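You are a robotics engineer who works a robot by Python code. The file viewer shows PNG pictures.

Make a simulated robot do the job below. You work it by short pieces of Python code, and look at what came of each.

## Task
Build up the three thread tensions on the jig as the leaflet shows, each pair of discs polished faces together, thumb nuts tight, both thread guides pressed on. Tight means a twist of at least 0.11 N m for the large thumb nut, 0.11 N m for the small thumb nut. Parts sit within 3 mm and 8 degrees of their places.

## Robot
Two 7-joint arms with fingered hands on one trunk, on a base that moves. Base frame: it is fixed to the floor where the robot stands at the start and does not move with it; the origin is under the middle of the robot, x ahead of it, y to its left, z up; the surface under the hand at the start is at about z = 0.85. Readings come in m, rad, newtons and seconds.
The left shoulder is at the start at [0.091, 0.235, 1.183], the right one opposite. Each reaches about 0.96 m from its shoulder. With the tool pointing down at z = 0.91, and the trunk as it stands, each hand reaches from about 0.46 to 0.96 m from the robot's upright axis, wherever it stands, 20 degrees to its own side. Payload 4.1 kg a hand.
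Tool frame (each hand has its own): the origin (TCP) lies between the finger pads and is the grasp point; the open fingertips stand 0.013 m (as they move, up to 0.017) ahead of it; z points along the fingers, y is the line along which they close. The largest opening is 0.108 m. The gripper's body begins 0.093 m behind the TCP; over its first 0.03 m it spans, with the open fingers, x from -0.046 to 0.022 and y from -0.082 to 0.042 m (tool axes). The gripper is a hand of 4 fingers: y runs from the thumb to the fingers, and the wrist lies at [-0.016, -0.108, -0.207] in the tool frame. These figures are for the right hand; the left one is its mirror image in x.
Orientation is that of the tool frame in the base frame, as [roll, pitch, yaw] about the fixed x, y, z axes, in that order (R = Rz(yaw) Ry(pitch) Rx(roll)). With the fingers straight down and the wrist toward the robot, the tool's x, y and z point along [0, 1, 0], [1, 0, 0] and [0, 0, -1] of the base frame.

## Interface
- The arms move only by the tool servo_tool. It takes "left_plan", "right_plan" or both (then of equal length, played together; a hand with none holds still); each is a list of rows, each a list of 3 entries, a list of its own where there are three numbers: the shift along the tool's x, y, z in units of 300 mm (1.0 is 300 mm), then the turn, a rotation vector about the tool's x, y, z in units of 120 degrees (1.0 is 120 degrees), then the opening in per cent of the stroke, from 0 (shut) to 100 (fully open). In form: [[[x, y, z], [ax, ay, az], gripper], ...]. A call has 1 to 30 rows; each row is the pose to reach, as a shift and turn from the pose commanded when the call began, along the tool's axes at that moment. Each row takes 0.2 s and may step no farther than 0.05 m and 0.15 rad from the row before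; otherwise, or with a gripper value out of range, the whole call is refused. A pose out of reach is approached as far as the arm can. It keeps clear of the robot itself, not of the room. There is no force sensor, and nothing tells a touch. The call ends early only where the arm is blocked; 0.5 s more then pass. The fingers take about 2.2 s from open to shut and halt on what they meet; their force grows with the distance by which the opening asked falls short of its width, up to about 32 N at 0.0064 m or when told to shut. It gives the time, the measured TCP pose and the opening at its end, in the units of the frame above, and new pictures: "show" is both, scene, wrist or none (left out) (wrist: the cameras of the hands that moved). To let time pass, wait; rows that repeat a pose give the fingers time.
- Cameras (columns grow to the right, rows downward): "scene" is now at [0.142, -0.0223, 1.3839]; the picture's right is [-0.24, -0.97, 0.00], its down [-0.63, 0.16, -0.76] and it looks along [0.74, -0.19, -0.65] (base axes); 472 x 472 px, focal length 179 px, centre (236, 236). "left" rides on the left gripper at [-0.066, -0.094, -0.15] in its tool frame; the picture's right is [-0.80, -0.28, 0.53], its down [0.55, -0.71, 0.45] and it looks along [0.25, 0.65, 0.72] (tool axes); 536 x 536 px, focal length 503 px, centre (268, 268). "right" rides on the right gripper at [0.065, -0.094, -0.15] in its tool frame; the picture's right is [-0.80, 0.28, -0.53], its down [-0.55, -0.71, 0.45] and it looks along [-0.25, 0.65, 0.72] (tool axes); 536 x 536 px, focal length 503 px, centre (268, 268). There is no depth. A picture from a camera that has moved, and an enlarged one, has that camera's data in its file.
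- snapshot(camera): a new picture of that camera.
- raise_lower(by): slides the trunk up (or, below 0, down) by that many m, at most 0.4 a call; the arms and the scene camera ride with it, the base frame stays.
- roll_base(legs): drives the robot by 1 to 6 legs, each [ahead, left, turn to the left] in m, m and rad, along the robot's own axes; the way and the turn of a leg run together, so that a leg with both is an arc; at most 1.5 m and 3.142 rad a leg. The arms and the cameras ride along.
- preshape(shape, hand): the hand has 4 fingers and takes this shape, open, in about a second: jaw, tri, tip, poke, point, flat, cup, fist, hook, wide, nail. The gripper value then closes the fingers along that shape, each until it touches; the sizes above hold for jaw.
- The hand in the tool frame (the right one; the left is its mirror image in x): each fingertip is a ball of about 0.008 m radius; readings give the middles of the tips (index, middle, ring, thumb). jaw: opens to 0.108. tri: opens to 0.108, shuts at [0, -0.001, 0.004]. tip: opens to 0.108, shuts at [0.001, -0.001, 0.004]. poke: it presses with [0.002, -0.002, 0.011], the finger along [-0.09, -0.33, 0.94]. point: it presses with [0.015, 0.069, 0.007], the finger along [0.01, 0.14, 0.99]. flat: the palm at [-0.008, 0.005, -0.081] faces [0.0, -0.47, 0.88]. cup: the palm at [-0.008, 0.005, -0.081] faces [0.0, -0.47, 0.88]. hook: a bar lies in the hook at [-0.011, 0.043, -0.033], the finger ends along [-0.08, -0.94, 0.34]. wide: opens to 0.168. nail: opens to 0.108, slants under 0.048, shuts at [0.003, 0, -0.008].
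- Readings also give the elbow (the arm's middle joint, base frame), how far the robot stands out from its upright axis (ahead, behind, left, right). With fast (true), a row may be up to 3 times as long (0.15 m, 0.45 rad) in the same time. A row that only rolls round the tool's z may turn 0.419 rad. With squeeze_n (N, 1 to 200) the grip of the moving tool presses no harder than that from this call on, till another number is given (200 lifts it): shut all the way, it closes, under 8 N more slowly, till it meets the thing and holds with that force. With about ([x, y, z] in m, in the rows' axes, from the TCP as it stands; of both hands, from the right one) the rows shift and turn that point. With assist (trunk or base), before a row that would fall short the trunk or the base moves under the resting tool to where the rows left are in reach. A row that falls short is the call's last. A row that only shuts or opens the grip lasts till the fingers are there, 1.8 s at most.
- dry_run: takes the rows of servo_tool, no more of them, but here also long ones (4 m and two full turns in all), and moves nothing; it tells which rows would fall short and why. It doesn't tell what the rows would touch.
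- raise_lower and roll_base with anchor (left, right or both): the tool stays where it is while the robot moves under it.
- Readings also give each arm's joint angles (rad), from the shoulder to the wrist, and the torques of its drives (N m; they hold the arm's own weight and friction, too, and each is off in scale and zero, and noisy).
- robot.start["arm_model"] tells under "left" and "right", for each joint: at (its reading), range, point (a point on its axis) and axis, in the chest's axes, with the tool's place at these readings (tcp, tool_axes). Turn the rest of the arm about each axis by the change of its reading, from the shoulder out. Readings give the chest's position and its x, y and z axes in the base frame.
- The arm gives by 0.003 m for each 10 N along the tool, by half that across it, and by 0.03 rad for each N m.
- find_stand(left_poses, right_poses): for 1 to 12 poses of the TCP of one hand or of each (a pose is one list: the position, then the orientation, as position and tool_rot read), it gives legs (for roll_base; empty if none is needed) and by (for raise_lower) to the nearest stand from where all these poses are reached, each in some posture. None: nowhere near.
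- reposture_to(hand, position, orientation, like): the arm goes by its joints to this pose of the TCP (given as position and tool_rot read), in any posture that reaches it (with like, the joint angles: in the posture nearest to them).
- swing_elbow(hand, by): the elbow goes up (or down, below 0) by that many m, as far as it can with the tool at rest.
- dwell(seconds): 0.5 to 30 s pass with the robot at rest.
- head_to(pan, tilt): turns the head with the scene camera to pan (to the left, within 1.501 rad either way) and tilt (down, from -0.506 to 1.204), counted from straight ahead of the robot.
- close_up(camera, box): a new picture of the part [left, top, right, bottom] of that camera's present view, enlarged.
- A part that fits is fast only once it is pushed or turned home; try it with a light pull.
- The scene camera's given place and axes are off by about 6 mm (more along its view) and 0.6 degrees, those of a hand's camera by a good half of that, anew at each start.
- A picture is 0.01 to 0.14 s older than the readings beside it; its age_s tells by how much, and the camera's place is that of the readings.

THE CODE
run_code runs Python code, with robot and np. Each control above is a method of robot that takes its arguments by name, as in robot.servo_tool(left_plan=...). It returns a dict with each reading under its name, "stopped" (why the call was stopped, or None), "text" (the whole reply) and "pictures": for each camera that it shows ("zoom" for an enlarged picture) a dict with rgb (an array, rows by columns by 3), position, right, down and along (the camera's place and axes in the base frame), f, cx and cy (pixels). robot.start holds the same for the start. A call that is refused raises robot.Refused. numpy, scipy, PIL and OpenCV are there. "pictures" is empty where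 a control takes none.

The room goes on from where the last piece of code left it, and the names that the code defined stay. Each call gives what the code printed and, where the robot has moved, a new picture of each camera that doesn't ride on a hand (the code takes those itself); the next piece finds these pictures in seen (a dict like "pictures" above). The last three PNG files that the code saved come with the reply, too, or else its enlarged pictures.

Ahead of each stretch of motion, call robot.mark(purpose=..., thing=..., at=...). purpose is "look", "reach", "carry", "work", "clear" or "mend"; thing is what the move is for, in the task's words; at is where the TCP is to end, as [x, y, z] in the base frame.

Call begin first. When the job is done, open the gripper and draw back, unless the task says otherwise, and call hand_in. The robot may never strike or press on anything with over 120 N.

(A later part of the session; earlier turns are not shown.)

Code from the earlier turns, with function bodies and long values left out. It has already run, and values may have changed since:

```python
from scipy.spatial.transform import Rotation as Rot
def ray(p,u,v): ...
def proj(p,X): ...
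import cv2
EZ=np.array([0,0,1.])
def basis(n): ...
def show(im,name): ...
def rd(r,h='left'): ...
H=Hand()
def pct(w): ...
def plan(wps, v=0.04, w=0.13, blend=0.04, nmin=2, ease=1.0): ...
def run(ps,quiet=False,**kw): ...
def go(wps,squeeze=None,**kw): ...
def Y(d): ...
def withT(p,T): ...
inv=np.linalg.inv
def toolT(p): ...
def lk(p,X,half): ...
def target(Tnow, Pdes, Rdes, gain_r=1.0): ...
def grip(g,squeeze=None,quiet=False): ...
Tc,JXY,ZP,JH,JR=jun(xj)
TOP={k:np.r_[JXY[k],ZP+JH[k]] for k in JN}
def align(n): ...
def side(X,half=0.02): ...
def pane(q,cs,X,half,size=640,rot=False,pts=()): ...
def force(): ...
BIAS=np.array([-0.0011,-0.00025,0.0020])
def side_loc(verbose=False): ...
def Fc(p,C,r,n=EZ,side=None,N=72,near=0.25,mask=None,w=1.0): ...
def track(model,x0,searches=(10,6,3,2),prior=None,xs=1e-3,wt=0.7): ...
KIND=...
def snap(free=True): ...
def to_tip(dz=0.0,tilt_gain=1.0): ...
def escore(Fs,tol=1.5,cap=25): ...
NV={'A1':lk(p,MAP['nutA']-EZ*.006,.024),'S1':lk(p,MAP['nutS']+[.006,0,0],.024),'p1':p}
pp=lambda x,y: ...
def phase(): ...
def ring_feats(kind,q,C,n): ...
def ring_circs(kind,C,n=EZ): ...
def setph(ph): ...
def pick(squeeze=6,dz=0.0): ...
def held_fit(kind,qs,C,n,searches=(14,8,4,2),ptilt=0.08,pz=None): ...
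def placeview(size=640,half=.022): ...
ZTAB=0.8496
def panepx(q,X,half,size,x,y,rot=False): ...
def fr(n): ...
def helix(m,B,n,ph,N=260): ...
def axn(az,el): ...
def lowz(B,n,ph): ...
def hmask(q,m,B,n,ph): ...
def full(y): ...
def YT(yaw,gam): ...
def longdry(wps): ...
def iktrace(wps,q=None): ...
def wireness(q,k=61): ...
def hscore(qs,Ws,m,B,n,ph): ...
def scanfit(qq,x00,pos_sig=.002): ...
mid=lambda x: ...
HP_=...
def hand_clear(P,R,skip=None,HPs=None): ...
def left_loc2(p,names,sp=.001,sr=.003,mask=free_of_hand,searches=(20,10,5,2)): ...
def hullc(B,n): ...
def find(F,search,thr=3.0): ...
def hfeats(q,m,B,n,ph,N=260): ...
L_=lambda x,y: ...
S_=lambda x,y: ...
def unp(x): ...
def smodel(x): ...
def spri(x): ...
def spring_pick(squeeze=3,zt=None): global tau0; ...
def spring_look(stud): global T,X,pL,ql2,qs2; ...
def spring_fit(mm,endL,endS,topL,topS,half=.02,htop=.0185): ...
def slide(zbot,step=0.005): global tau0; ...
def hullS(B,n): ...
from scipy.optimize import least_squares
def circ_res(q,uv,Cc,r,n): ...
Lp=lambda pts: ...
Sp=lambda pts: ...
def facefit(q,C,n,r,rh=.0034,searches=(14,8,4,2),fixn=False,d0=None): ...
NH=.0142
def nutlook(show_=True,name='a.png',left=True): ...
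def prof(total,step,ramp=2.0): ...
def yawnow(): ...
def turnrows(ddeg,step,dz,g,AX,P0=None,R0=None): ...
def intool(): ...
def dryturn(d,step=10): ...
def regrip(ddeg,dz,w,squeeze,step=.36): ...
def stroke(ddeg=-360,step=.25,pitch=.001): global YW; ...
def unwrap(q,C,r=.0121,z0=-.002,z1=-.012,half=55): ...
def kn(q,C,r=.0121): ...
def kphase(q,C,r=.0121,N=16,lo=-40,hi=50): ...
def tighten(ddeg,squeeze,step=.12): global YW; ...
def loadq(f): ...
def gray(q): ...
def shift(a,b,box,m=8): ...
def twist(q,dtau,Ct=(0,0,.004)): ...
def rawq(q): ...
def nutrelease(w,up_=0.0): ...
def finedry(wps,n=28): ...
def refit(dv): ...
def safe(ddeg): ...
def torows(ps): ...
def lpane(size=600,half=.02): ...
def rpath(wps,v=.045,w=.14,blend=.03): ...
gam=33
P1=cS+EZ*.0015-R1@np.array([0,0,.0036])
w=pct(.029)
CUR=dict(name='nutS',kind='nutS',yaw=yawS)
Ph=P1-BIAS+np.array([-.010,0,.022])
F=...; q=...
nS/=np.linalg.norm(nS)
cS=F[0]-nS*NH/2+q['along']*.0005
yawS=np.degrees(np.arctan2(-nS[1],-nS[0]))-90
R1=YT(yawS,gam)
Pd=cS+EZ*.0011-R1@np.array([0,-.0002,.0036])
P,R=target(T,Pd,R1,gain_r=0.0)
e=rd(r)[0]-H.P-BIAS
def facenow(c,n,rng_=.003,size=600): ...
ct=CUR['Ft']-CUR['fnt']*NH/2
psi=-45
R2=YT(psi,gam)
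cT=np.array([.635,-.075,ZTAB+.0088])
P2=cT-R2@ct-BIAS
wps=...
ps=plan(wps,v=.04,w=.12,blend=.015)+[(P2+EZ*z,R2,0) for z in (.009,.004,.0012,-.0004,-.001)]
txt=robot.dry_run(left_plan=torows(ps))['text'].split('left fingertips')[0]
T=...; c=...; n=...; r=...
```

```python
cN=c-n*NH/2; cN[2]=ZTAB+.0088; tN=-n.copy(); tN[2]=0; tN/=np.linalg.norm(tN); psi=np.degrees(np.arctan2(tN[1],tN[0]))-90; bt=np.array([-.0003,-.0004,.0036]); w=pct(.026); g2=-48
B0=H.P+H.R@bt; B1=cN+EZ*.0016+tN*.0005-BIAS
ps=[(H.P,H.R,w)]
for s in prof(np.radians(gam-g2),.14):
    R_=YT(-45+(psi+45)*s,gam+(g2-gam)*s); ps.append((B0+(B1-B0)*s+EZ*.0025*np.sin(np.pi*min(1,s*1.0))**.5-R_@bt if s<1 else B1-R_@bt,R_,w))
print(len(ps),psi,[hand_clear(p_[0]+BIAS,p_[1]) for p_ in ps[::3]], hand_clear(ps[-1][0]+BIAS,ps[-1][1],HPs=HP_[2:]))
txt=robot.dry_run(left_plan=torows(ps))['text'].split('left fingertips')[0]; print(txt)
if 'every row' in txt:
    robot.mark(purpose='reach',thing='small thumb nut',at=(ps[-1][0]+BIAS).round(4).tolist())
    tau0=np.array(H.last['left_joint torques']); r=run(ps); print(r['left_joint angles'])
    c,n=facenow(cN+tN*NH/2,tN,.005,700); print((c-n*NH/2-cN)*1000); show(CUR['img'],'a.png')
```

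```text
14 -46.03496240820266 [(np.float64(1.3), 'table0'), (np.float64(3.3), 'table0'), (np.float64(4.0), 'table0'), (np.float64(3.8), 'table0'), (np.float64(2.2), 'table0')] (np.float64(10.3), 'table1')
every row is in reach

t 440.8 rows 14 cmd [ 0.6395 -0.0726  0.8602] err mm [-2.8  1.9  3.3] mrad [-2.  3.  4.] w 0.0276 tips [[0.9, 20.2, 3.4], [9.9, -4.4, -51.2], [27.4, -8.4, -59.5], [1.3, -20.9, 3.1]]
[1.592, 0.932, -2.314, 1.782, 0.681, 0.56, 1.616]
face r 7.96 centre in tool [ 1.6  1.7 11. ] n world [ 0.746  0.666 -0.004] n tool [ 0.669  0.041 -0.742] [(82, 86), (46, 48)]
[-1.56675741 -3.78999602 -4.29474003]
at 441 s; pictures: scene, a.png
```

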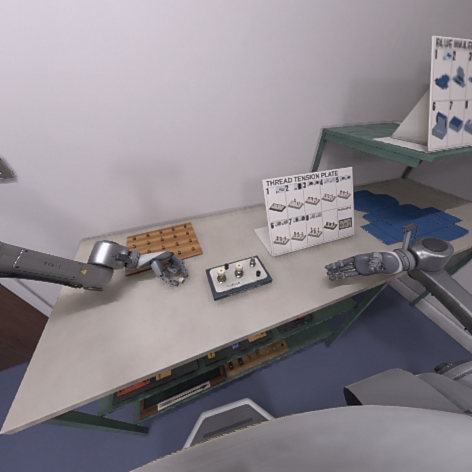

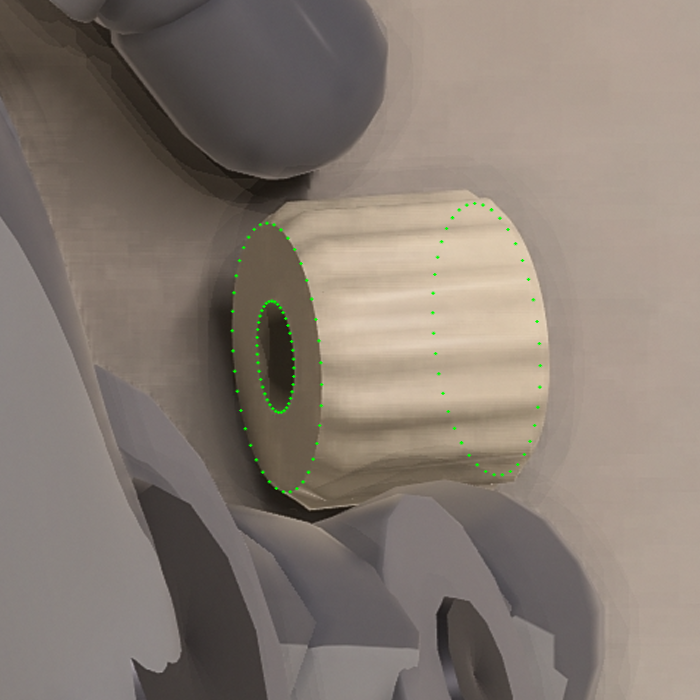

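```python
p=snap(); T=toolT(p); q=lk(p,cN,.024); d_=c-p['position']; c1=p['position']+d_*(cN[2]-p['position'][2])/d_[2]
F=facefit(q,c1,n,.008,searches=(6,4,2)); print(F); c,n,r_,rh,_=F; k_=.00339/rh; print('top r',r_*k_)
c=q['position']+(c-q['position'])*k_; ce=c-n*NH/2; print('centre in tool',((inv(T)@np.r_[ce,1])[:3]*1000).round(1),'vs planned',((ce-cN)*1000).round(1))
show(pane(q,[(c,r_*k_,n),(c,.0034,n),(c-n*NH,.0082,n),(c-n*(NH-.0008),.0089,n),(c-n*.0012,.0089,n)],ce,.018,800),'a.png')
```

```text
(array([ 0.6389347 , -0.07074956,  0.85839747]), array([ 0.74575846,  0.66620318, -0.00419986]), np.float64(0.007968430204587276), np.float64(0.0033363626325962174), [(82, 85), (47, 48)])
top r 0.008096535469386462
centre in tool [0.7 0.6 9.1] vs planned [-1.8 -2.4 -2.4]
at 441 s; pictures: a.png
```

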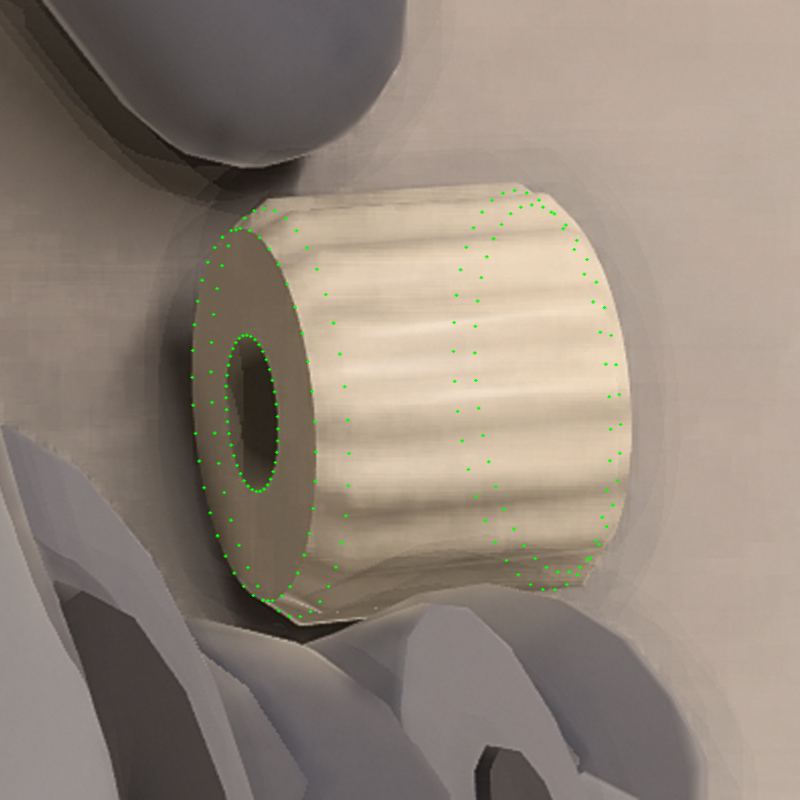

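```python
psi=np.degrees(np.arctan2(n[1],n[0]))-90; R_=YT(psi,g2); B=H.P+H.R@bt-tN*.0020-EZ*.0020; P=B-R_@bt
tau0=np.array(H.last['left_joint torques'])
r=run([((H.P+P)/2,R_,H.g),(P,R_,H.g),(P,R_,0)],squeeze_n=7); print(force())
def topnow(c,n,size=600):
    p=snap(); T=toolT(p); q=lk(p,c-n*.006,.022)
    b=max(((escore(ring_feats('nutS',q,c+q['right']*a+q['down']*b,n)[:2],tol=3.5),a,b) for a in np.arange(-.004,.0041,.0005) for b in np.arange(-.004,.0041,.0005)))
    c,n,r_,rh,info=facefit(q,c+q['right']*b[1]+q['down']*b[2],n,.0081,searches=(8,4,2)); c=q['position']+(c-q['position'])*.00808/r_
    CUR.update(T=T,Ct=(inv(T)@np.r_[c,1])[:3],nt=T[:3,:3].T@n)
    print('r %.2f %.2f'%(r_*1000,rh*1000),'centre in tool',((CUR['Ct']-CUR['nt']*NH/2)*1000).round(1),'n tool',CUR['nt'].round(3),info)
    CUR['img']=pane(q,[(c,.00808,n),(c,.0034,n),(c-n*(NH-.0008),.0092,n)],c-n*.007,.02,size); return c,n
KIND['nutS']['rings']=[(0,.00808,None,1),(0,.00338,None,1),(-NH+.0006,.0089,'near',.2)]
c,n=topnow(cN+tN*NH/2,n); show(CUR['img'],'a.png')
```

```text
t 442.8 rows 3 cmd [ 0.6381 -0.074   0.8582] err mm [-1.5  0.7  5.1] mrad [-4.  8.  0.] w 0.0119 tips [[-1.4, 12.6, 4.9], [8.9, -4.1, -56.8], [27.2, -7.1, -65.0], [-0.1, -16.1, 2.7]]
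[-2.6 -0.3  1.8]
r 7.61 3.04 centre in tool [ 4.7  3.4 13.5] n tool [ 0.661  0.01  -0.75 ] [(52, 61), (28, 45)]
at 443 s; pictures: scene, a.png
```

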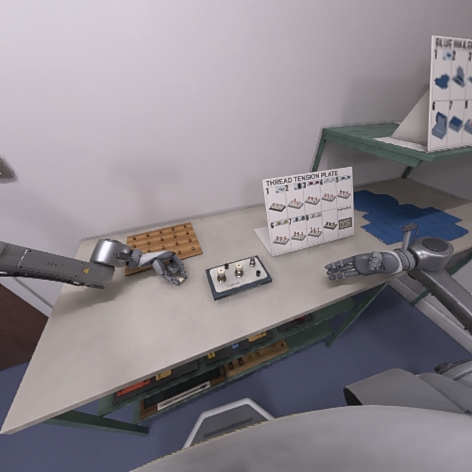

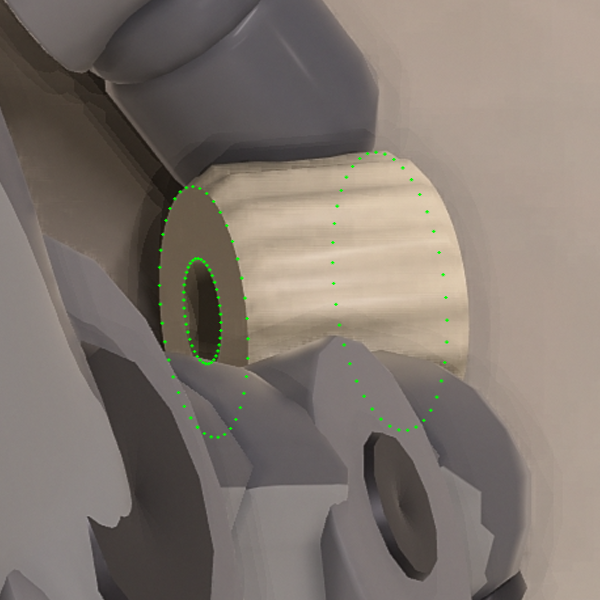

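```python
def thumbmask(q,U):
    g=cv2.GaussianBlur(q['rgb'].astype(np.float32),(0,0),1.5); 
    return np.ones(len(U),bool)
def topfit(c,n,size=700,ycen=None):
    p=snap(); T=toolT(p); q=lk(p,c-n*.006,.022); yv=T[:3,1]
    def feats(x,nn):
        out=[]
        for dz,r_,lim,sd in ((0,.00808,-.002,None),(0,.00338,-.002,None),(-NH+.0008,.0091,-.003,'near')):
            Cc=x+nn*dz; F_=Fc(q,Cc,r_,nn,sd,N=90,w=1 if dz==0 else .4); F_['keep']=F_['keep']&((F_['X']-Cc)@yv>lim); out.append(F_)
        return out
    tp=np.array(H.last['left_fingertips']); y0=(tp[0,1]+tp[3,1])/2+.0004 if ycen is None else ycen
    b=max(((escore(feats(c+q['right']*a+q['down']*b,n)[:2],tol=3.5),a,b) for a in np.arange(-.004,.0041,.0005) for b in np.arange(-.004,.0041,.0005))); c=c+q['right']*b[1]+q['down']*b[2]
    a_,b_=basis(n); nn=lambda x:(n+a_*x[3]+b_*x[4])/np.linalg.norm(n+a_*x[3]+b_*x[4])
    x,info=track(lambda x:feats(x[:3],nn(x)),np.r_[c,0,0],(8,4,2),prior=lambda x:np.r_[((inv(T)@np.r_[x[:3]-nn(x)*NH/2,1])[1]-y0)/.0003,x[3:]/.1],xs=np.r_[[1e-3]*3,.05,.05])
    c=x[:3]; n=nn(x); CUR.update(T=T,Ct=(inv(T)@np.r_[c,1])[:3],nt=T[:3,:3].T@n)
    print('centre in tool',((CUR['Ct']-CUR['nt']*NH/2)*1000).round(1),'n tool',CUR['nt'].round(3),info)
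    CUR['img']=pane(q,[(c,.00808,n),(c,.0034,n),(c-n*(NH-.0008),.0091,n)],c-n*.007,.018,size); return c,n
T=CUR['T']; n=T[:3,:3]@CUR['nt']; c=(T@np.r_[np.array([.0005,-.0013,.0058])+CUR['nt']*NH/2,1])[:3]
c,n=topfit(c,n); show(CUR['img'],'a.png')
```

```text
centre in tool [ 1.4 -1.2  6.4] n tool [ 0.668  0.023 -0.744] [(43, 46), (57, 63), (6, 10)]
at 443 s; pictures: a.png
```

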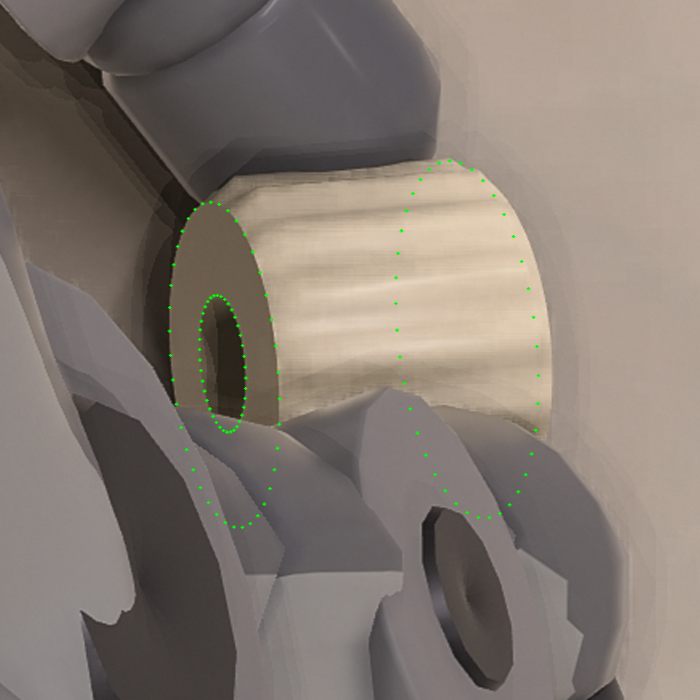

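```python
robot.mark(purpose='carry',thing='small thumb nut',at=[0.6253,-0.3322,0.927])
Ct0=CUR['Ct'].copy()
r=run([(H.P+EZ*z,H.R,0) for z in (.0015,.0035,.007,.013,.018)])
p=snap(); T=toolT(p); c,n=topfit((T@np.r_[CUR['Ct'],1])[:3],T[:3,:3]@CUR['nt'],ycen=-.0012); print((CUR['Ct']-Ct0)*1000); show(CUR['img'],'a.png')
for yaw in (-45,-60,-30):
    R=align(Y(yaw)@CUR['nt'])@Y(yaw) if False else align(YT(yaw,42)@CUR['nt'])@YT(yaw,42); Pd=TOP['R']+EZ*(.006+NH)-R@CUR['Ct']
    w_=[(H.P+np.array([0,-.02,.07]),YT(-47,-35)),(np.array([.63,-.2,.985]),YT(yaw,5)),(np.r_[Pd[:2],.965],R),(Pd-EZ*.012,R)]
    print(yaw,finedry(w_),hand_clear(Pd-EZ*.013,R,skip='R'))
```

```text
t 444.2 rows 5 cmd [ 0.6381 -0.074   0.8762] err mm [-0.7 -0.3  2.4] mrad [-2.  3.  2.] w 0.0136 tips [[-0.8, 12.4, 4.3], [8.6, -2.2, -59.1], [27.0, -5.3, -67.3], [-0.1, -16.1, 2.7]]
centre in tool [ 1.2 -1.   5.8] n tool [ 0.671  0.04  -0.741] [(43, 46), (63, 63), (3, 8)]
[-0.2059323   0.35911046 -0.58756602]
-45 ([4, 10, 10, 2], "left hand would fall short: row 24 (row 24: the arm would meet the robot's body; short by 0.014 m and 0.07 rad; another posture of the arm reaches the last pose; with assist the robot looks for a place from which the rows are in reach)") (np.float64(18.7), 'R3')
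-60 ([4, 11, 9, 2], 'every row is in reach') (np.float64(13.4), 'M3')
-30 ([4, 11, 9, 2], "left hand would fall short: row 22 (row 22: the arm would meet the robot's body; short by 0.007 m and 0.035 rad; another posture of the arm reaches the last pose; with assist the robot looks for a place from which the rows are in reach)") (np.float64(18.7), 'R3')
at 444 s; pictures: scene, a.png
```

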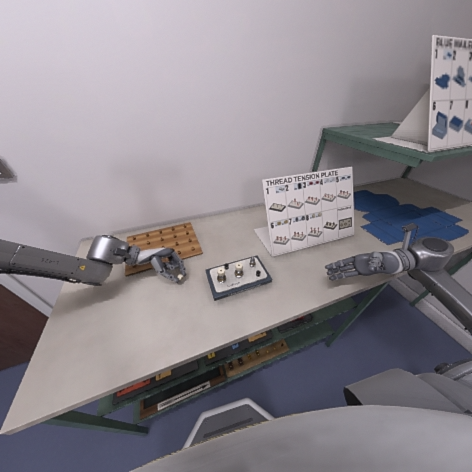

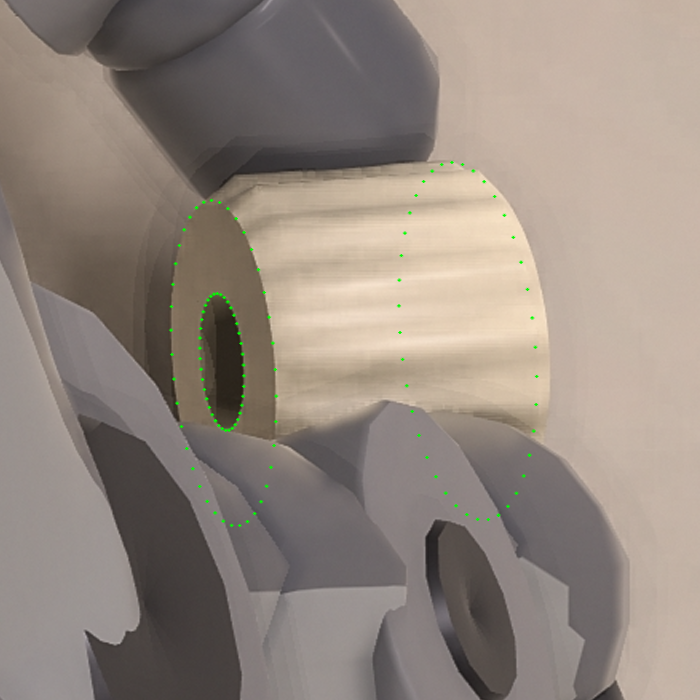

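```python
yaw=-60; CUR.update(stud='R',pyaw=yaw); R=align(YT(yaw,42)@CUR['nt'])@YT(yaw,42); Pd=TOP['R']+EZ*(.006+NH)-R@CUR['Ct']; P=Pd-BIAS
wps=[(H.P+np.array([0,-.02,.06]),YT(-49,-36),0),(np.array([.63,-.19,.982]),YT(-57,2),0),(np.r_[P[:2]+[0,.01],.968],R,0),(P,R,0)]
ps=plan(wps,v=.04,w=.12,blend=.02); print(len(ps),min(hand_clear(p_[0]+BIAS,p_[1],skip='R') for p_ in ps))
txt=robot.dry_run(left_plan=torows(ps+[(P-EZ*.013,R,0)]))['text'].split('left fingertips')[0]; print(txt)
if 'every row' in txt:
    robot.mark(purpose='carry',thing='small thumb nut',at=(Pd-EZ*.011).round(4).tolist())
    r=run(ps); print(r['left_joint angles'])
    p=snap(); T=toolT(p); c,n=topfit((T@np.r_[CUR['Ct'],1])[:3],T[:3,:3]@CUR['nt'],ycen=-.0012); print((c-n*NH-TOP['R'])*1000,np.degrees(n[:2]))
    X=TOP['R']+EZ*.007; ql=lk(p,X,.022); qs=withT(side(X,.022),side_loc()); cs=[(c,.00808,n),(c,.0034,n),(c-n*(NH-.0008),.0091,n),(TOP['R'],JR[0]),(TOP['R']-EZ*.005,.003)]
    show(np.hstack([pane(ql,cs,X,.02,800),pane(qs,cs,X,.02,800,rot=True)]),'a.png')
```

```text
17 (np.float64(20.1), 'M3')
every row is in reach

t 449.0 rows 17 cmd [ 0.6227 -0.3351  0.9364] err mm [-2.9  1.7  1.5] mrad [-1. -2.  0.] w 0.0122 tips [[-0.8, 12.4, 4.3], [8.6, -2.2, -59.1], [27.0, -5.3, -67.3], [-0.1, -16.1, 2.7]]
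[2.14, 0.119, -2.096, 2.019, 0.614, -1.129, 1.597]
centre in tool [ 1.3 -1.   6.3] n tool [ 0.674  0.034 -0.738] [(46, 48), (63, 63), (1, 8)]
[0.09713649 0.61137877 5.5384803 ] [0.01923319 0.47201932]
at 449 s; pictures: scene, a.png
```

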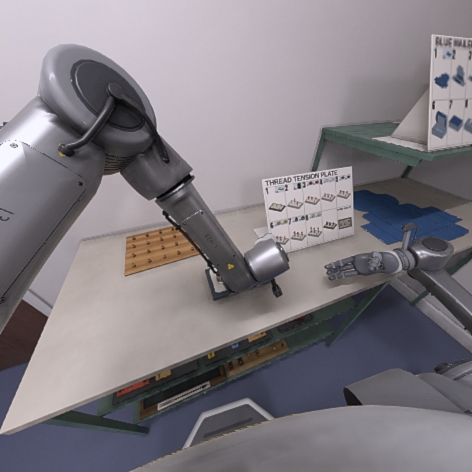

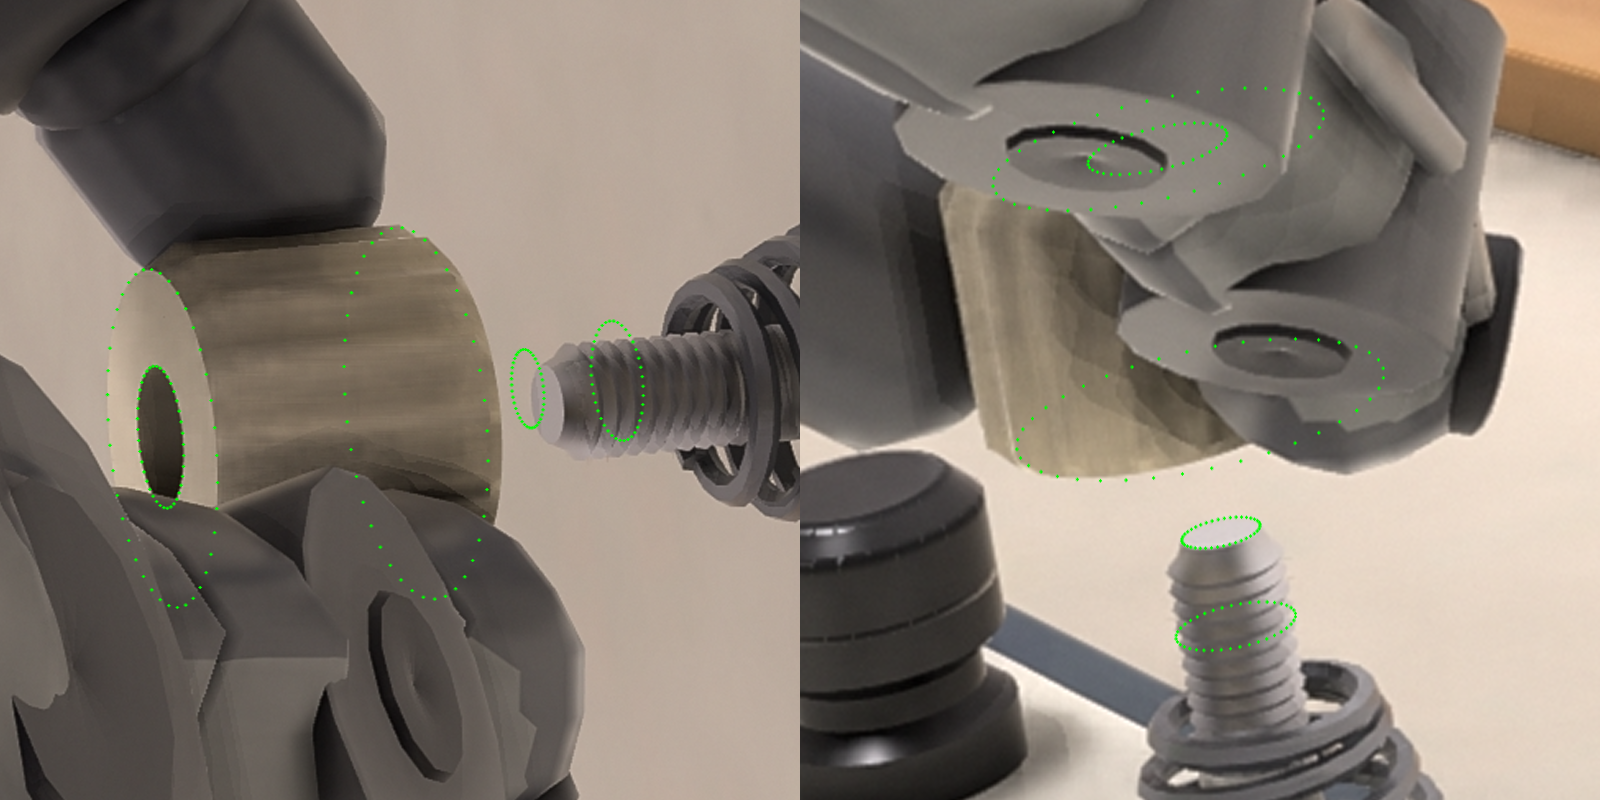

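```python
y,info=track(lambda y:[Fc(dict(ql,position=ql['position']+ql['right']*y[0]+ql['down']*y[1]),TOP['R'],JR[0],N=36)],np.array([-.001,-.0008]),(6,4,2)); print(y*1000,info)
dv=ql['right']*y[0]+ql['down']*y[1]; ql2=dict(ql,position=ql['position']+dv); T2=T.copy(); T2[:3,3]+=dv; c2=c+dv
d_=c2-ql2['position']; d_/=np.linalg.norm(d_)
sil=[panepx(qs,X,.02,800,u[0]-800,u[1],True) for u in ((943,205),(957,290),(972,370),(986,443))]
def dist_axis(uv,c_,n_):
    o,dd=ray(qs,*uv); w_=np.cross(dd,n_); return abs((c_-o)@w_)/np.linalg.norm(w_)
o=least_squares(lambda t:[(dist_axis(u,c2+d_*t[0],n)-.0091)*1000 for u in sil],[0.],x_scale=1e-3); print('along ray',o.x*1000,o.fun.round(2))
c3=c2+d_*o.x[0]; B=c3-n*NH; print('B-top',((B-TOP['R'])*1000).round(2),'centre in tool',((inv(T2)@np.r_[c3-n*NH/2,1])[:3]*1000).round(1))
cs=[(c3,.00808,n),(c3,.0034,n),(c3-n*(NH-.0008),.0091,n),(c3-n*NH,.0083,n),(TOP['R'],JR[0]),(TOP['R']-EZ*.005,.003)]
show(np.hstack([pane(ql2,cs,X,.02,800),pane(qs,cs,X,.02,800,rot=True)]),'a.png')
```

```text
[-1.00326494 -0.8030141 ] [(35, 36)]
along ray [-2.06239105] [ 0.01  0.05  0.   -0.06]
B-top [-1.75 -0.21  7.14] centre in tool [ 0.5 -2.   4.7]
at 449 s; pictures: a.png
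```

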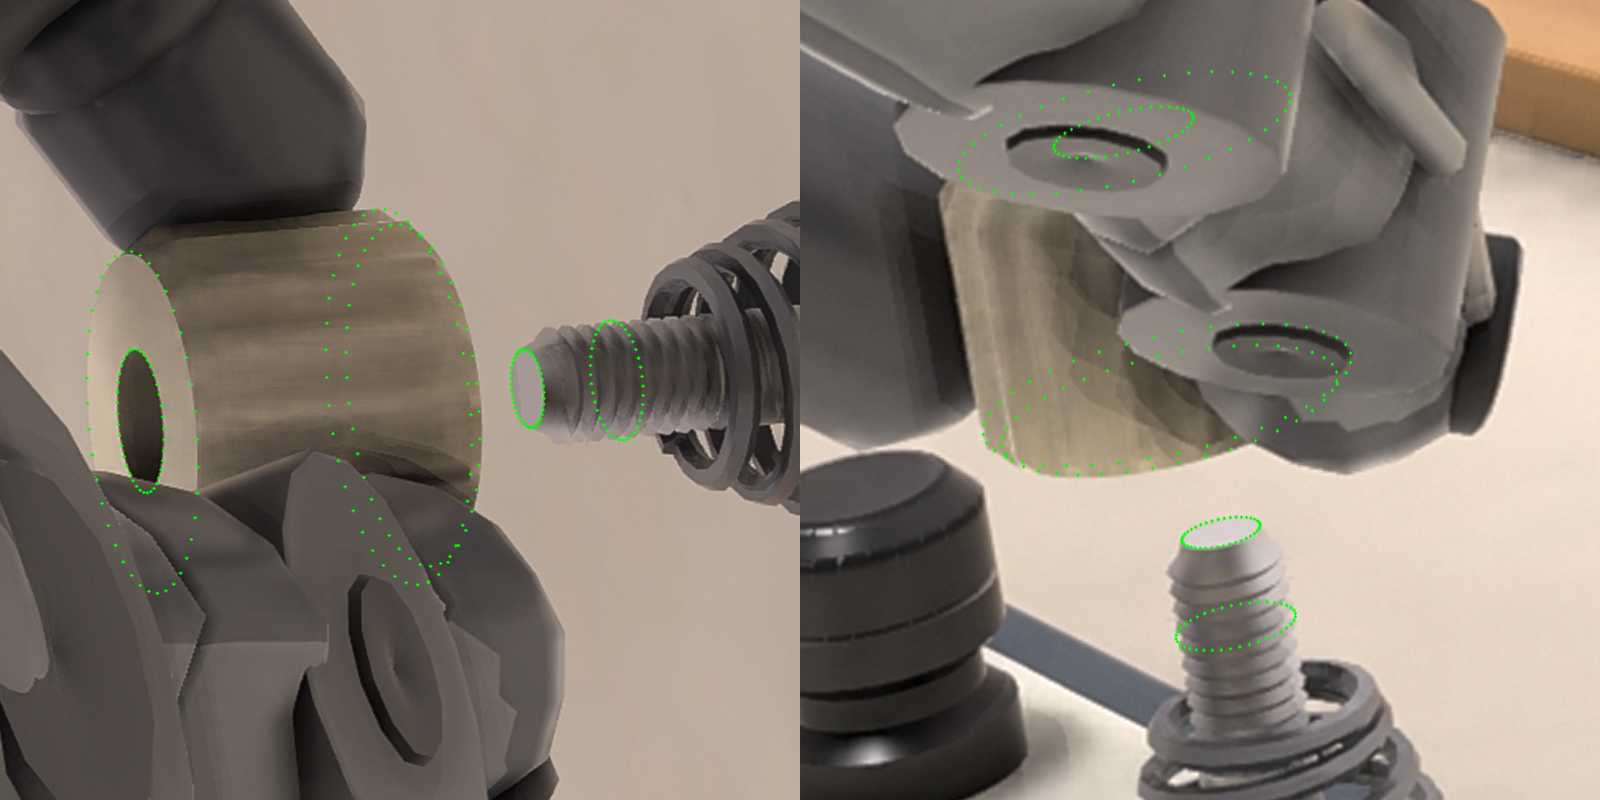

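```python
CUR.update(T=T2,C=c3,n=n,B=B,Ct=(inv(T2)@np.r_[c3,1])[:3],nt=T2[:3,:3].T@n)
P,R=to_tip(0.0); tau0=np.array(H.last['left_joint torques'])
r=run([(P+EZ*dz,R,0) for dz in (.0045,.002,.0005,-.001,-.003,-.005,-.006)]); print(force())
Ct0=CUR['Ct'].copy(); p=snap(); T=toolT(p); c,n=topfit((T@np.r_[CUR['Ct'],1])[:3],T[:3,:3]@CUR['nt'],ycen=-.002); print('slip',(CUR['Ct']-Ct0)*1000,np.degrees(n[:2]))
C5=TOP['R']+EZ*(NH-.005); X=TOP['R']; qs=withT(side(X,.022),side_loc()); cs=[(C5,.00808),(C5-EZ*(NH-.0008),.0091),(C5-EZ*NH,.0083)]
show(np.hstack([CUR['img'],pane(qs,cs,X,.02,700,rot=True)]),'a.png')
```

```text
t 450.7 rows 7 cmd [ 0.6244 -0.335   0.9232] err mm [-0.5  1.1  1.4] mrad [-1. -1. -1.] w 0.0124 tips [[-0.8, 12.4, 4.3], [8.6, -2.2, -59.1], [27.0, -5.3, -67.3], [-0.1, -16.1, 2.7]]
[ 0.6 -0.3 -0.3]
centre in tool [ 0.8 -1.7  4.8] n tool [ 0.68   0.035 -0.733] [(41, 44), (60, 63), (4, 9)]
slip [0.3443949  0.28356429 0.17096768] [0.37839184 0.14452115]
at 451 s; pictures: scene, a.png
```

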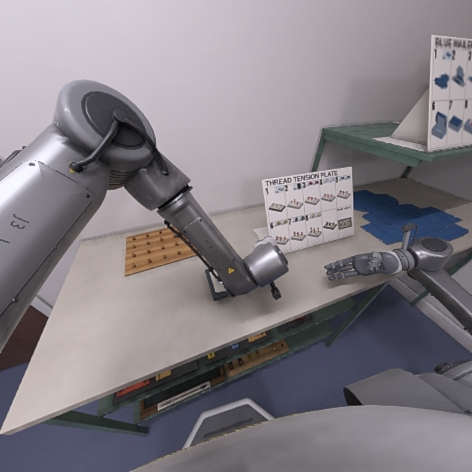

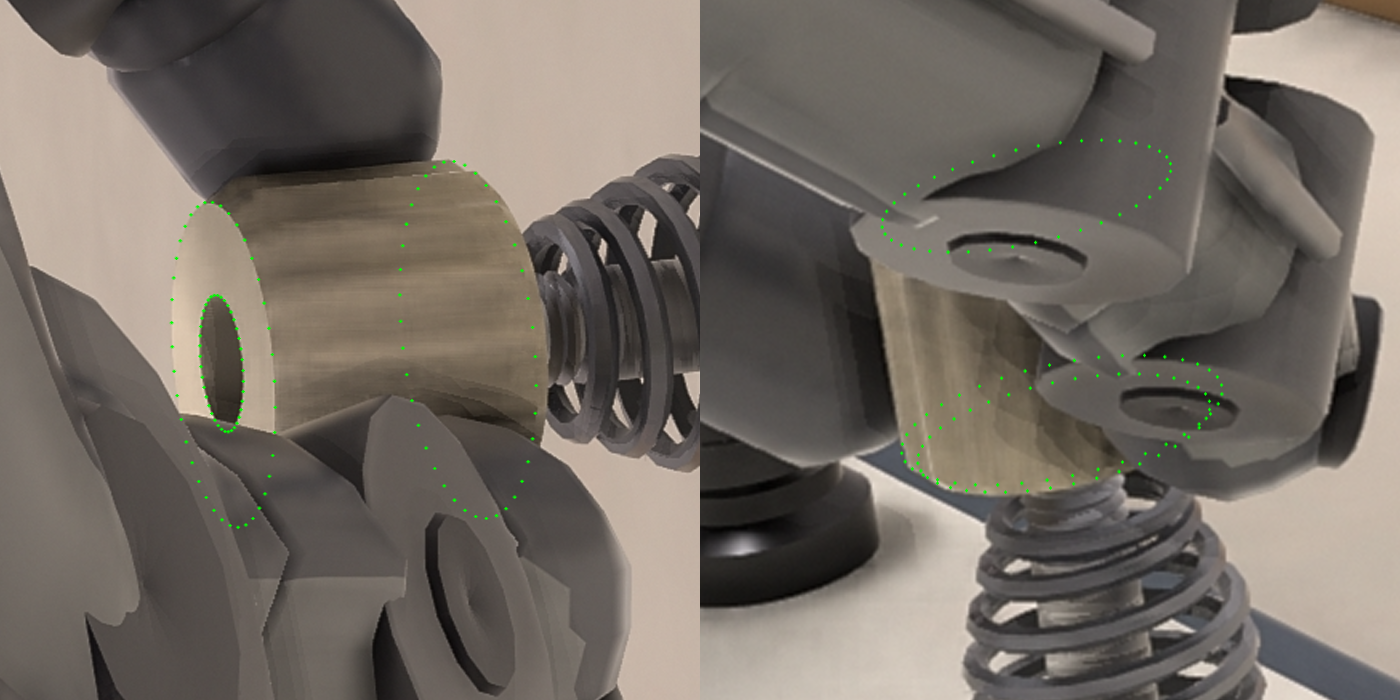

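```python
q0=loadq('000_scene.json'); q1=robot.snapshot(camera='scene')['pictures']['scene']; print(q0['position'],q1['position'])
def crop(q,b,s=4): return cv2.resize(q['rgb'][b[1]:b[3],b[0]:b[2]],None,fx=s,fy=s,interpolation=cv2.INTER_CUBIC)
u=proj(q0,np.array([.75,-.45,.98])); print(u); b0=[int(u[0])-70,int(u[1])-80,int(u[0])+110,int(u[1])+90]; b1=[220,140,400,310]; print(b0)
show(np.hstack([crop(q0,b0),crop(q1,b1)]),'a.png')
P=np.r_[JXY['R'],.925]
for y0,y1 in ((30,-330),(45,-345),(45,-180),(60,-300)):
    print(y0,y1,finedry([(P,Y(-10)),(P,Y(y0))]+[(P,Y(a)) for a in np.linspace(y0,y1,5)[1:]],29))
iktrace([(P,Y(a)) for a in (-20,40,0,-60,-120,-150,-180,-210,-240,-270,-300,-330)])
```

```text
[ 0.142  -0.0223  1.3839] [ 0.231  -0.1769  1.3844]
[296.52497747 203.31754073]
[226, 123, 406, 293]
30 -330 ([4, 2, 5, 5, 5, 5], 'every row is in reach')
45 -345 ([3, 3, 5, 5, 5, 5], 'left hand would fall short: row 22, 23, 24, 25, 26 (row 22: joint 6, 7 at its end (1 is at the shoulder); short by 0.002 m and 0.122 rad; another posture of the arm reaches the last pose; with assist the robot looks for a place from which the rows are in reach)')
45 -180 ([5, 4, 4, 4, 4, 4], 'every row is in reach')
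60 -300 ([3, 4, 5, 5, 5, 5], 'left hand would fall short: row 25, 26, 27 (row 25: joint 6, 7 at its end (1 is at the shoulder); short by 0.001 m and 0.07 rad; another posture of the arm reaches the last pose; with assist the robot looks for a place from which the rows are in reach)')
   [ 1.83  0.32 -1.81  1.94  0.9  -1.1   1.94] 0.0 elbow [0.55 0.03 1.28] wrist [ 0.53 -0.28  1.13]
   [ 1.86  0.06 -1.67  1.62  1.42 -1.65  2.62] 0.0 elbow [ 0.53 -0.07  1.26] wrist [ 0.53 -0.39  1.13]
   [ 1.85  0.23 -1.76  1.88  1.05 -1.32  2.19] 0.0 elbow [ 0.55 -0.01  1.27] wrist [ 0.52 -0.32  1.13]
   [ 1.84  0.43 -1.89  1.9   0.88 -0.54  1.3 ] 0.0 elbow [0.55 0.07 1.29] wrist [ 0.59 -0.23  1.13]
   [ 2.15  0.11 -2.54  1.44  0.74  0.81  0.94] 0.1 elbow [ 0.5  -0.06  1.35] wrist [ 0.69 -0.25  1.13]
   [ 2.03  0.02 -2.54  1.06  0.41  1.23  0.82] 0.0 elbow [ 0.51 -0.08  1.3 ] wrist [ 0.73 -0.29  1.13]
   [ 1.91 -0.12 -2.54  0.66  0.16  1.64  0.56] 0.0 elbow [ 0.51 -0.11  1.23] wrist [ 0.73 -0.35  1.13]
   [ 1.79 -0.28 -2.54  0.26 -0.14  1.98  0.16] 0.7 elbow [ 0.49 -0.15  1.17] wrist [ 0.71 -0.4   1.13]
   [ 1.93 -0.31 -2.51  0.41 -0.36  1.9  -0.29] 0.0 elbow [ 0.47 -0.17  1.21] wrist [ 0.67 -0.43  1.13]
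   [ 2.13 -0.27 -2.43  0.74 -0.56  1.62 -0.64] 0.2 elbow [ 0.45 -0.18  1.27] wrist [ 0.61 -0.44  1.13]
   [ 2.28 -0.21 -2.33  1.05 -0.79  1.29 -0.89] 0.0 elbow [ 0.44 -0.18  1.33] wrist [ 0.56 -0.42  1.13]
   [ 2.36 -0.12 -2.27  1.3  -1.05  0.96 -1.1 ] 0.0 elbow [ 0.43 -0.16  1.37] wrist [ 0.52 -0.37  1.13]
at 451 s; pictures: scene, a.png
```

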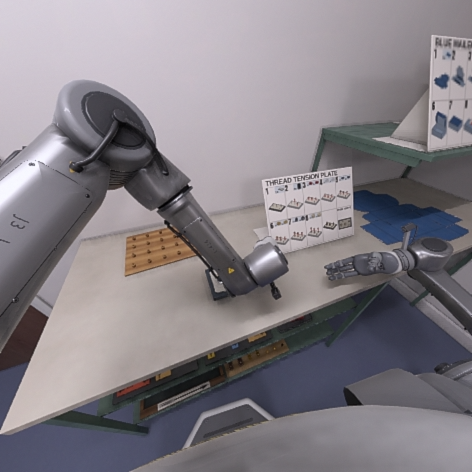

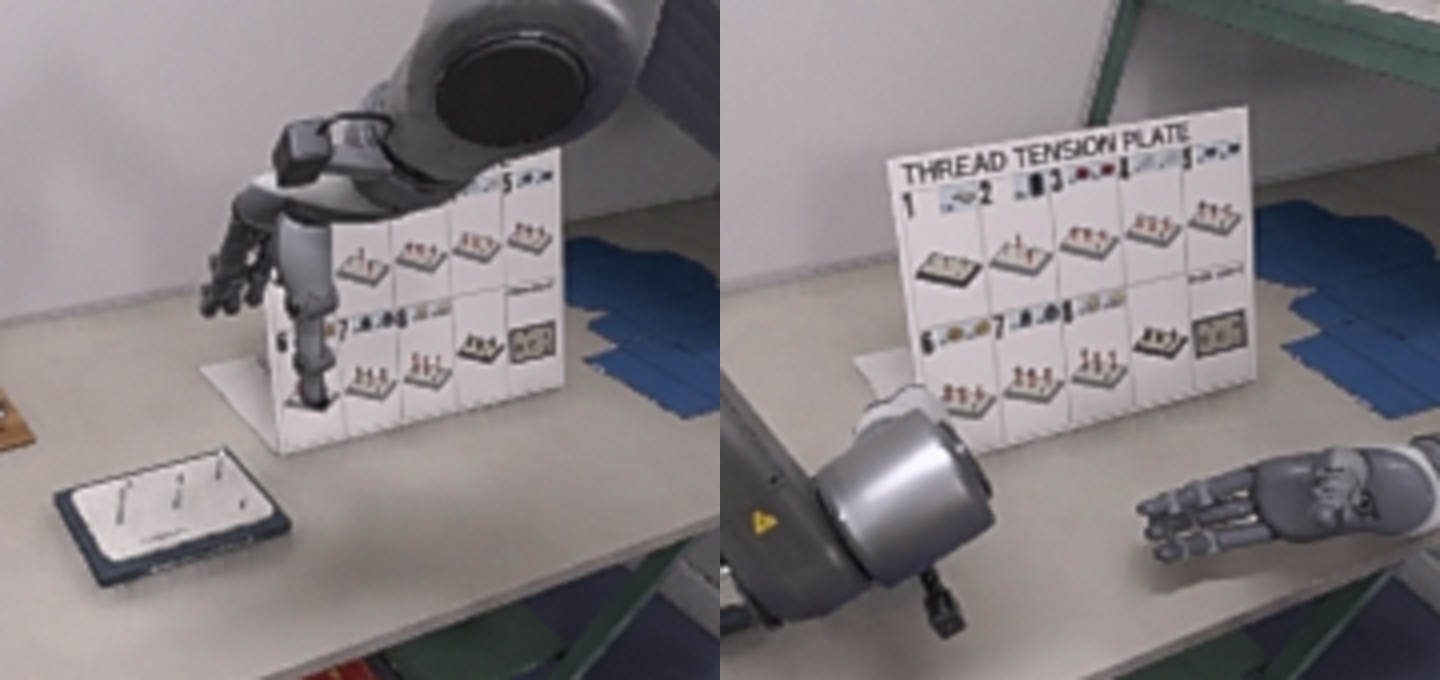

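```python
k='R'; AX=np.r_[JXY[k]+[.0009,.0007],0]; YW=55; SD=235; w=pct(.029)
Q=Rot.from_euler('z',np.radians(YW-20)).as_matrix(); P=AX+Q@(np.r_[JXY[k]+[.0004,0],.9250]-AX)
CUR['C']=C5.copy(); CUR['n']=EZ.copy()
g0=H.g; H.g=w; ps=[(H.P,H.R,w)]+plan([(P,Y(YW),w)],w=.14); H.g=g0
print(len(ps),min(hand_clear(p_[0]+BIAS,p_[1],skip='R') for p_ in ps))
txt=robot.dry_run(left_plan=torows(ps+[(P,Y(a),0) for a in np.linspace(YW,YW-SD,30-len(ps)+1)[1:]]))['text'].split('left fingertips')[0]; print(txt)
if 'every row' in txt:
    robot.mark(purpose='work',thing='small thumb nut',at=(P+BIAS).round(4).tolist())
    r=run(ps+[(P,Y(YW),0)],squeeze_n=8); print(r['left_joint angles']); nutlook(); intool()
```

```text
18 (np.float64(13.5), 'M3')
every row is in reach

t 456.8 rows 19 cmd [ 0.6262 -0.3324  0.925 ] err mm [-2.6  1.7  2.1] mrad [ 0.  3. -4.] w 0.0133 tips [[-1.3, 15.0, 4.0], [9.2, -2.5, -53.3], [27.3, -6.6, -61.6], [-0.5, -15.2, 3.0]]
[1.845, 0.01, -1.621, 1.515, 1.543, -1.768, 2.784]
nut bottom below stud top 4.83 mm; side offset 0.14; tilt [-0.5  0.7] [(33, 39), (24, 32)]
nut in tool [-0.5  1.2 -1.3] seen-true [ 0.8  1.8 -3.1] tool-cmd [-1.2  1.3  1.8] [(61, 70), (46, 65)]
at 457 s; pictures: scene, a.png
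```

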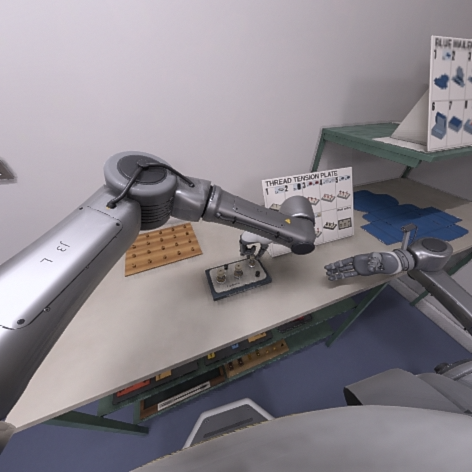

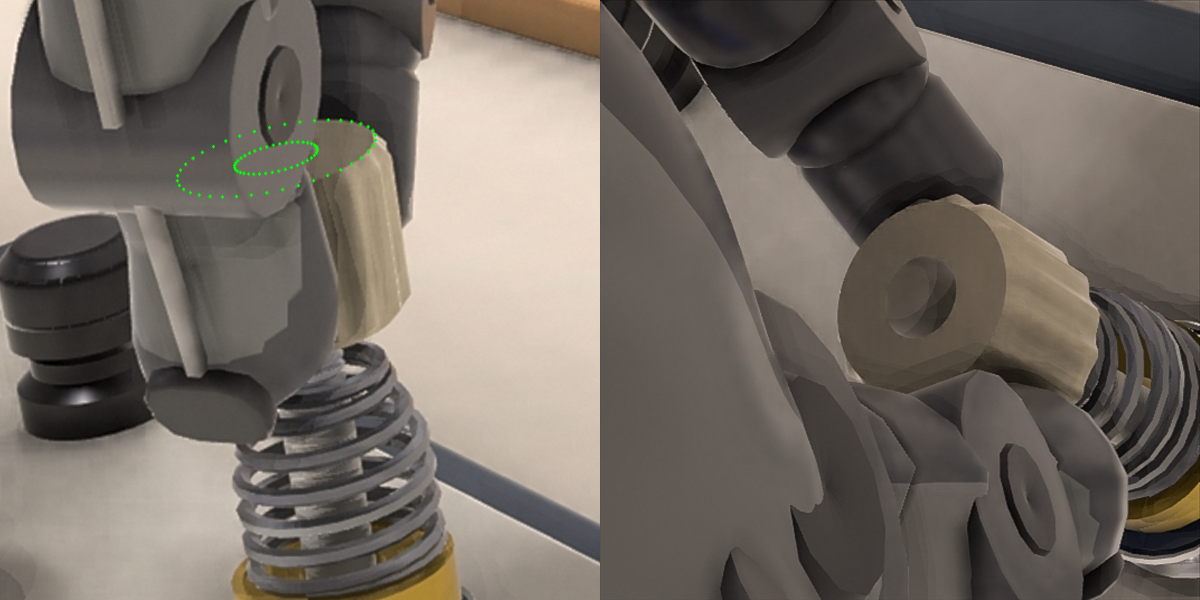

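```python
KIND['nutS']['rings']=[(0,.00817,None,1),(0,.00339,None,1),(-NH+.0006,.0089,'near',.1)]
if safe(-SD):
    ps=turnrows(-SD,.25,-.001*SD/360,0,AX); ps=[(P_-EZ*.001*min(1,(i+1)/2),R_,g_) for i,(P_,R_,g_) in enumerate(ps)]
    r=run(ps); YW-=SD; CUR['C']=C5-EZ*.00065; print(r['left_joint angles'],r['left_joint torques']); d=nutlook(); intool()
```

```text
t 461.1 rows 19 cmd [ 0.6269 -0.3311  0.9233] err mm [-0.4  1.6  2.2] mrad [ 0.  2. -3.] w 0.012 tips [[-1.5, 13.1, 4.4], [9.4, -1.4, -63.2], [27.8, -5.8, -71.0], [-0.5, -15.2, 3.0]]
[1.798, -0.042, -2.122, 0.62, -0.274, 1.667, 0.717] [24.84, 5.44, 3.49, -6.31, 1.19, 0.62, 0.25]
nut bottom below stud top 5.52 mm; side offset 0.01; tilt [0.1 0.7] [(58, 72), (72, 72)]
nut in tool [ 2.7  1.2 -1.5] seen-true [-0.1 -0.2 -3.6] tool-cmd [-0.5  1.2  2. ] [(46, 55), (71, 72)]
at 461 s; pictures: scene, a.png
```

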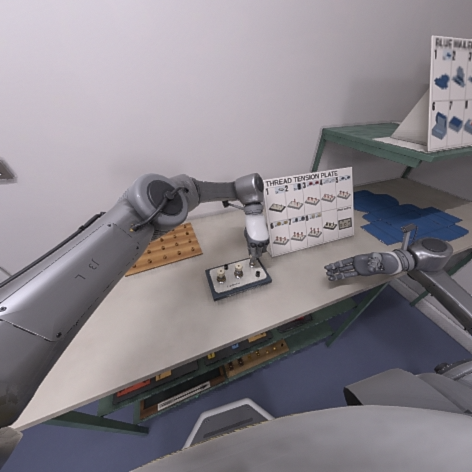

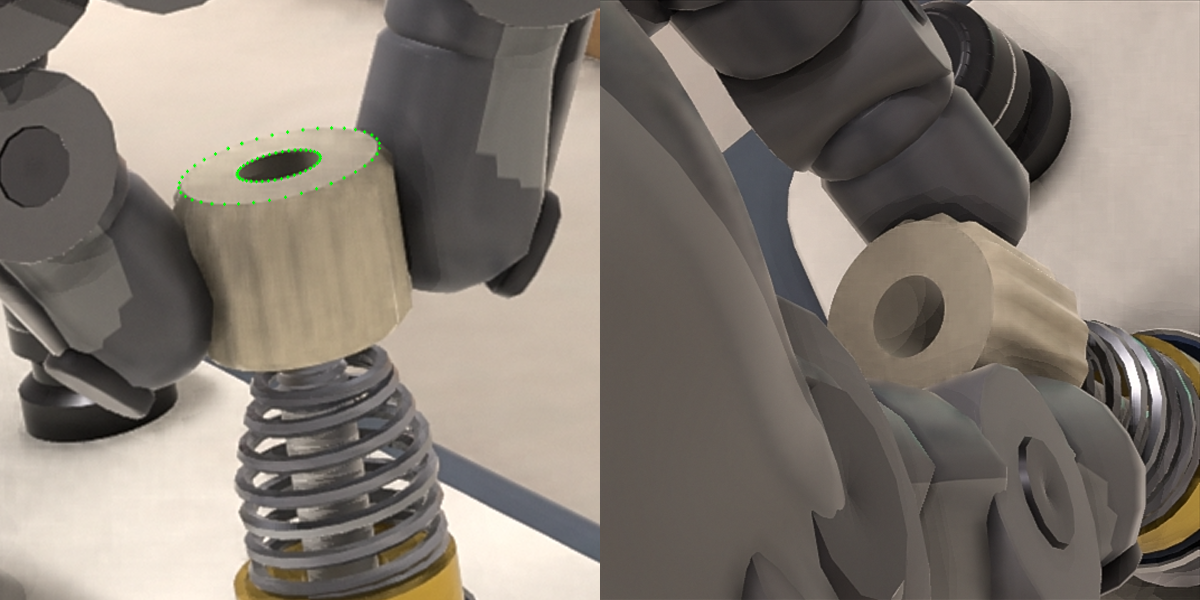

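```python
KIND['nutS']['rings']=[(0,.00803,None,1),(0,.00335,None,1),(-NH+.0006,.0089,'near',.1)]
intool()
AX=np.array([.6271,-.3331,0]); PC=np.array([-.0007,-.0004,0])
def regrip2(ddeg,dz,w,squeeze,step=.36):
    rows=turnrows(ddeg,step,dz,pct(w),AX); e=np.r_[(AX-rows[-1][1]@PC-rows[-1][0])[:2],0]
    ps=[(H.P,H.R,pct(w))]+[(P_+e*min(1,(i+1)/4),R_,g_) for i,(P_,R_,g_) in enumerate(rows)]; ps.append((ps[-1][0],ps[-1][1],0))
    return run(ps,squeeze_n=squeeze)
d0=d
for i in range(2):
    if not safe(SD): break
    r=regrip2(SD,.001 if i==0 else 0,.029,8); YW+=SD; intool()
    if r['stopped'] or not safe(-SD): break
    r=stroke(-SD); d=nutlook(); intool()
    if r['stopped'] or d-d0<.00055: break
    d0=d
```

```text
nut in tool [ 1.6 -0.2 -3.8] seen-true [ 1.3  0.8 -1.4] tool-cmd [-0.5  1.2  2. ] [(47, 55), (71, 72)]
t 467.5 rows 16 cmd [ 0.6268 -0.3324  0.9243] err mm [-0.2  0.3  2.9] mrad [-0.  0. -5.] w 0.01 tips [[-0.8, 13.0, 5.0], [9.7, -4.3, -57.1], [27.0, -6.7, -65.3], [-0.5, -15.2, 3.0]]
nut in tool [-0.5 -0.6 -2.8] seen-true [ 1.8 -0.8 -1.7] tool-cmd [0.3 0.1 1.6] [(60, 63), (50, 61)]
t 471.8 rows 19 cmd [ 0.6267 -0.3338  0.9237] err mm [-1.9  2.5  2.6] mrad [-1. 10. -7.] w 0.0104 tips [[-0.8, 13.0, 5.0], [10.2, -2.4, -62.9], [27.7, -5.2, -72.7], [-0.5, -15.2, 3.0]]
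yaw -180 [1.822, -0.054, -2.176, 0.611, -0.206, 1.681, 0.698] [25.22, 6.7, 2.98, -8.35, 1.01, 0.23, 0.25]
nut bottom below stud top 6.15 mm; side offset -0.02; tilt [-0.1  0.2] [(66, 68), (72, 72)]
nut in tool [-1.1 -0.4 -2.4] seen-true [ 0.3  1.9 -0.7] tool-cmd [-1.5  2.3  3. ] [(52, 61), (72, 72)]
t 478.0 rows 16 cmd [ 0.6268 -0.3324  0.9237] err mm [0.5 2.5 1.5] mrad [-1. -0. -1.] w 0.015 tips [[-1.2, 12.8, 4.2], [9.6, -4.3, -56.5], [26.9, -6.9, -64.8], [-0.5, -15.2, 3.0]]
nut in tool [-0.5 -0.5 -3.2] seen-true [ 1.3  0.6 -1.6] tool-cmd [-0.3  1.4  1.3] [(62, 69), (57, 70)]
t 482.2 rows 19 cmd [ 0.6267 -0.3338  0.923 ] err mm [-0.3  1.9  2.1] mrad [-3.  7. -0.] w 0.0135 tips [[-0.2, 13.6, 4.8], [8.4, -2.4, -63.8], [26.8, -4.9, -71.3], [-0.5, -15.2, 3.0]]
yaw -180 [1.801, -0.047, -2.135, 0.609, -0.251, 1.672, 0.716] [24.97, 5.78, 3.14, -6.69, 1.16, 0.55, 0.35]
nut bottom below stud top 6.77 mm; side offset 0.01; tilt [0.1 0.3] [(61, 65), (72, 72)]
nut in tool [-0.9 -0.3 -3.2] seen-true [ 1.7  1.5 -0.9] tool-cmd [0.  2.2 2.1] [(50, 60), (72, 72)]
at 482 s; pictures: scene, a.png
```

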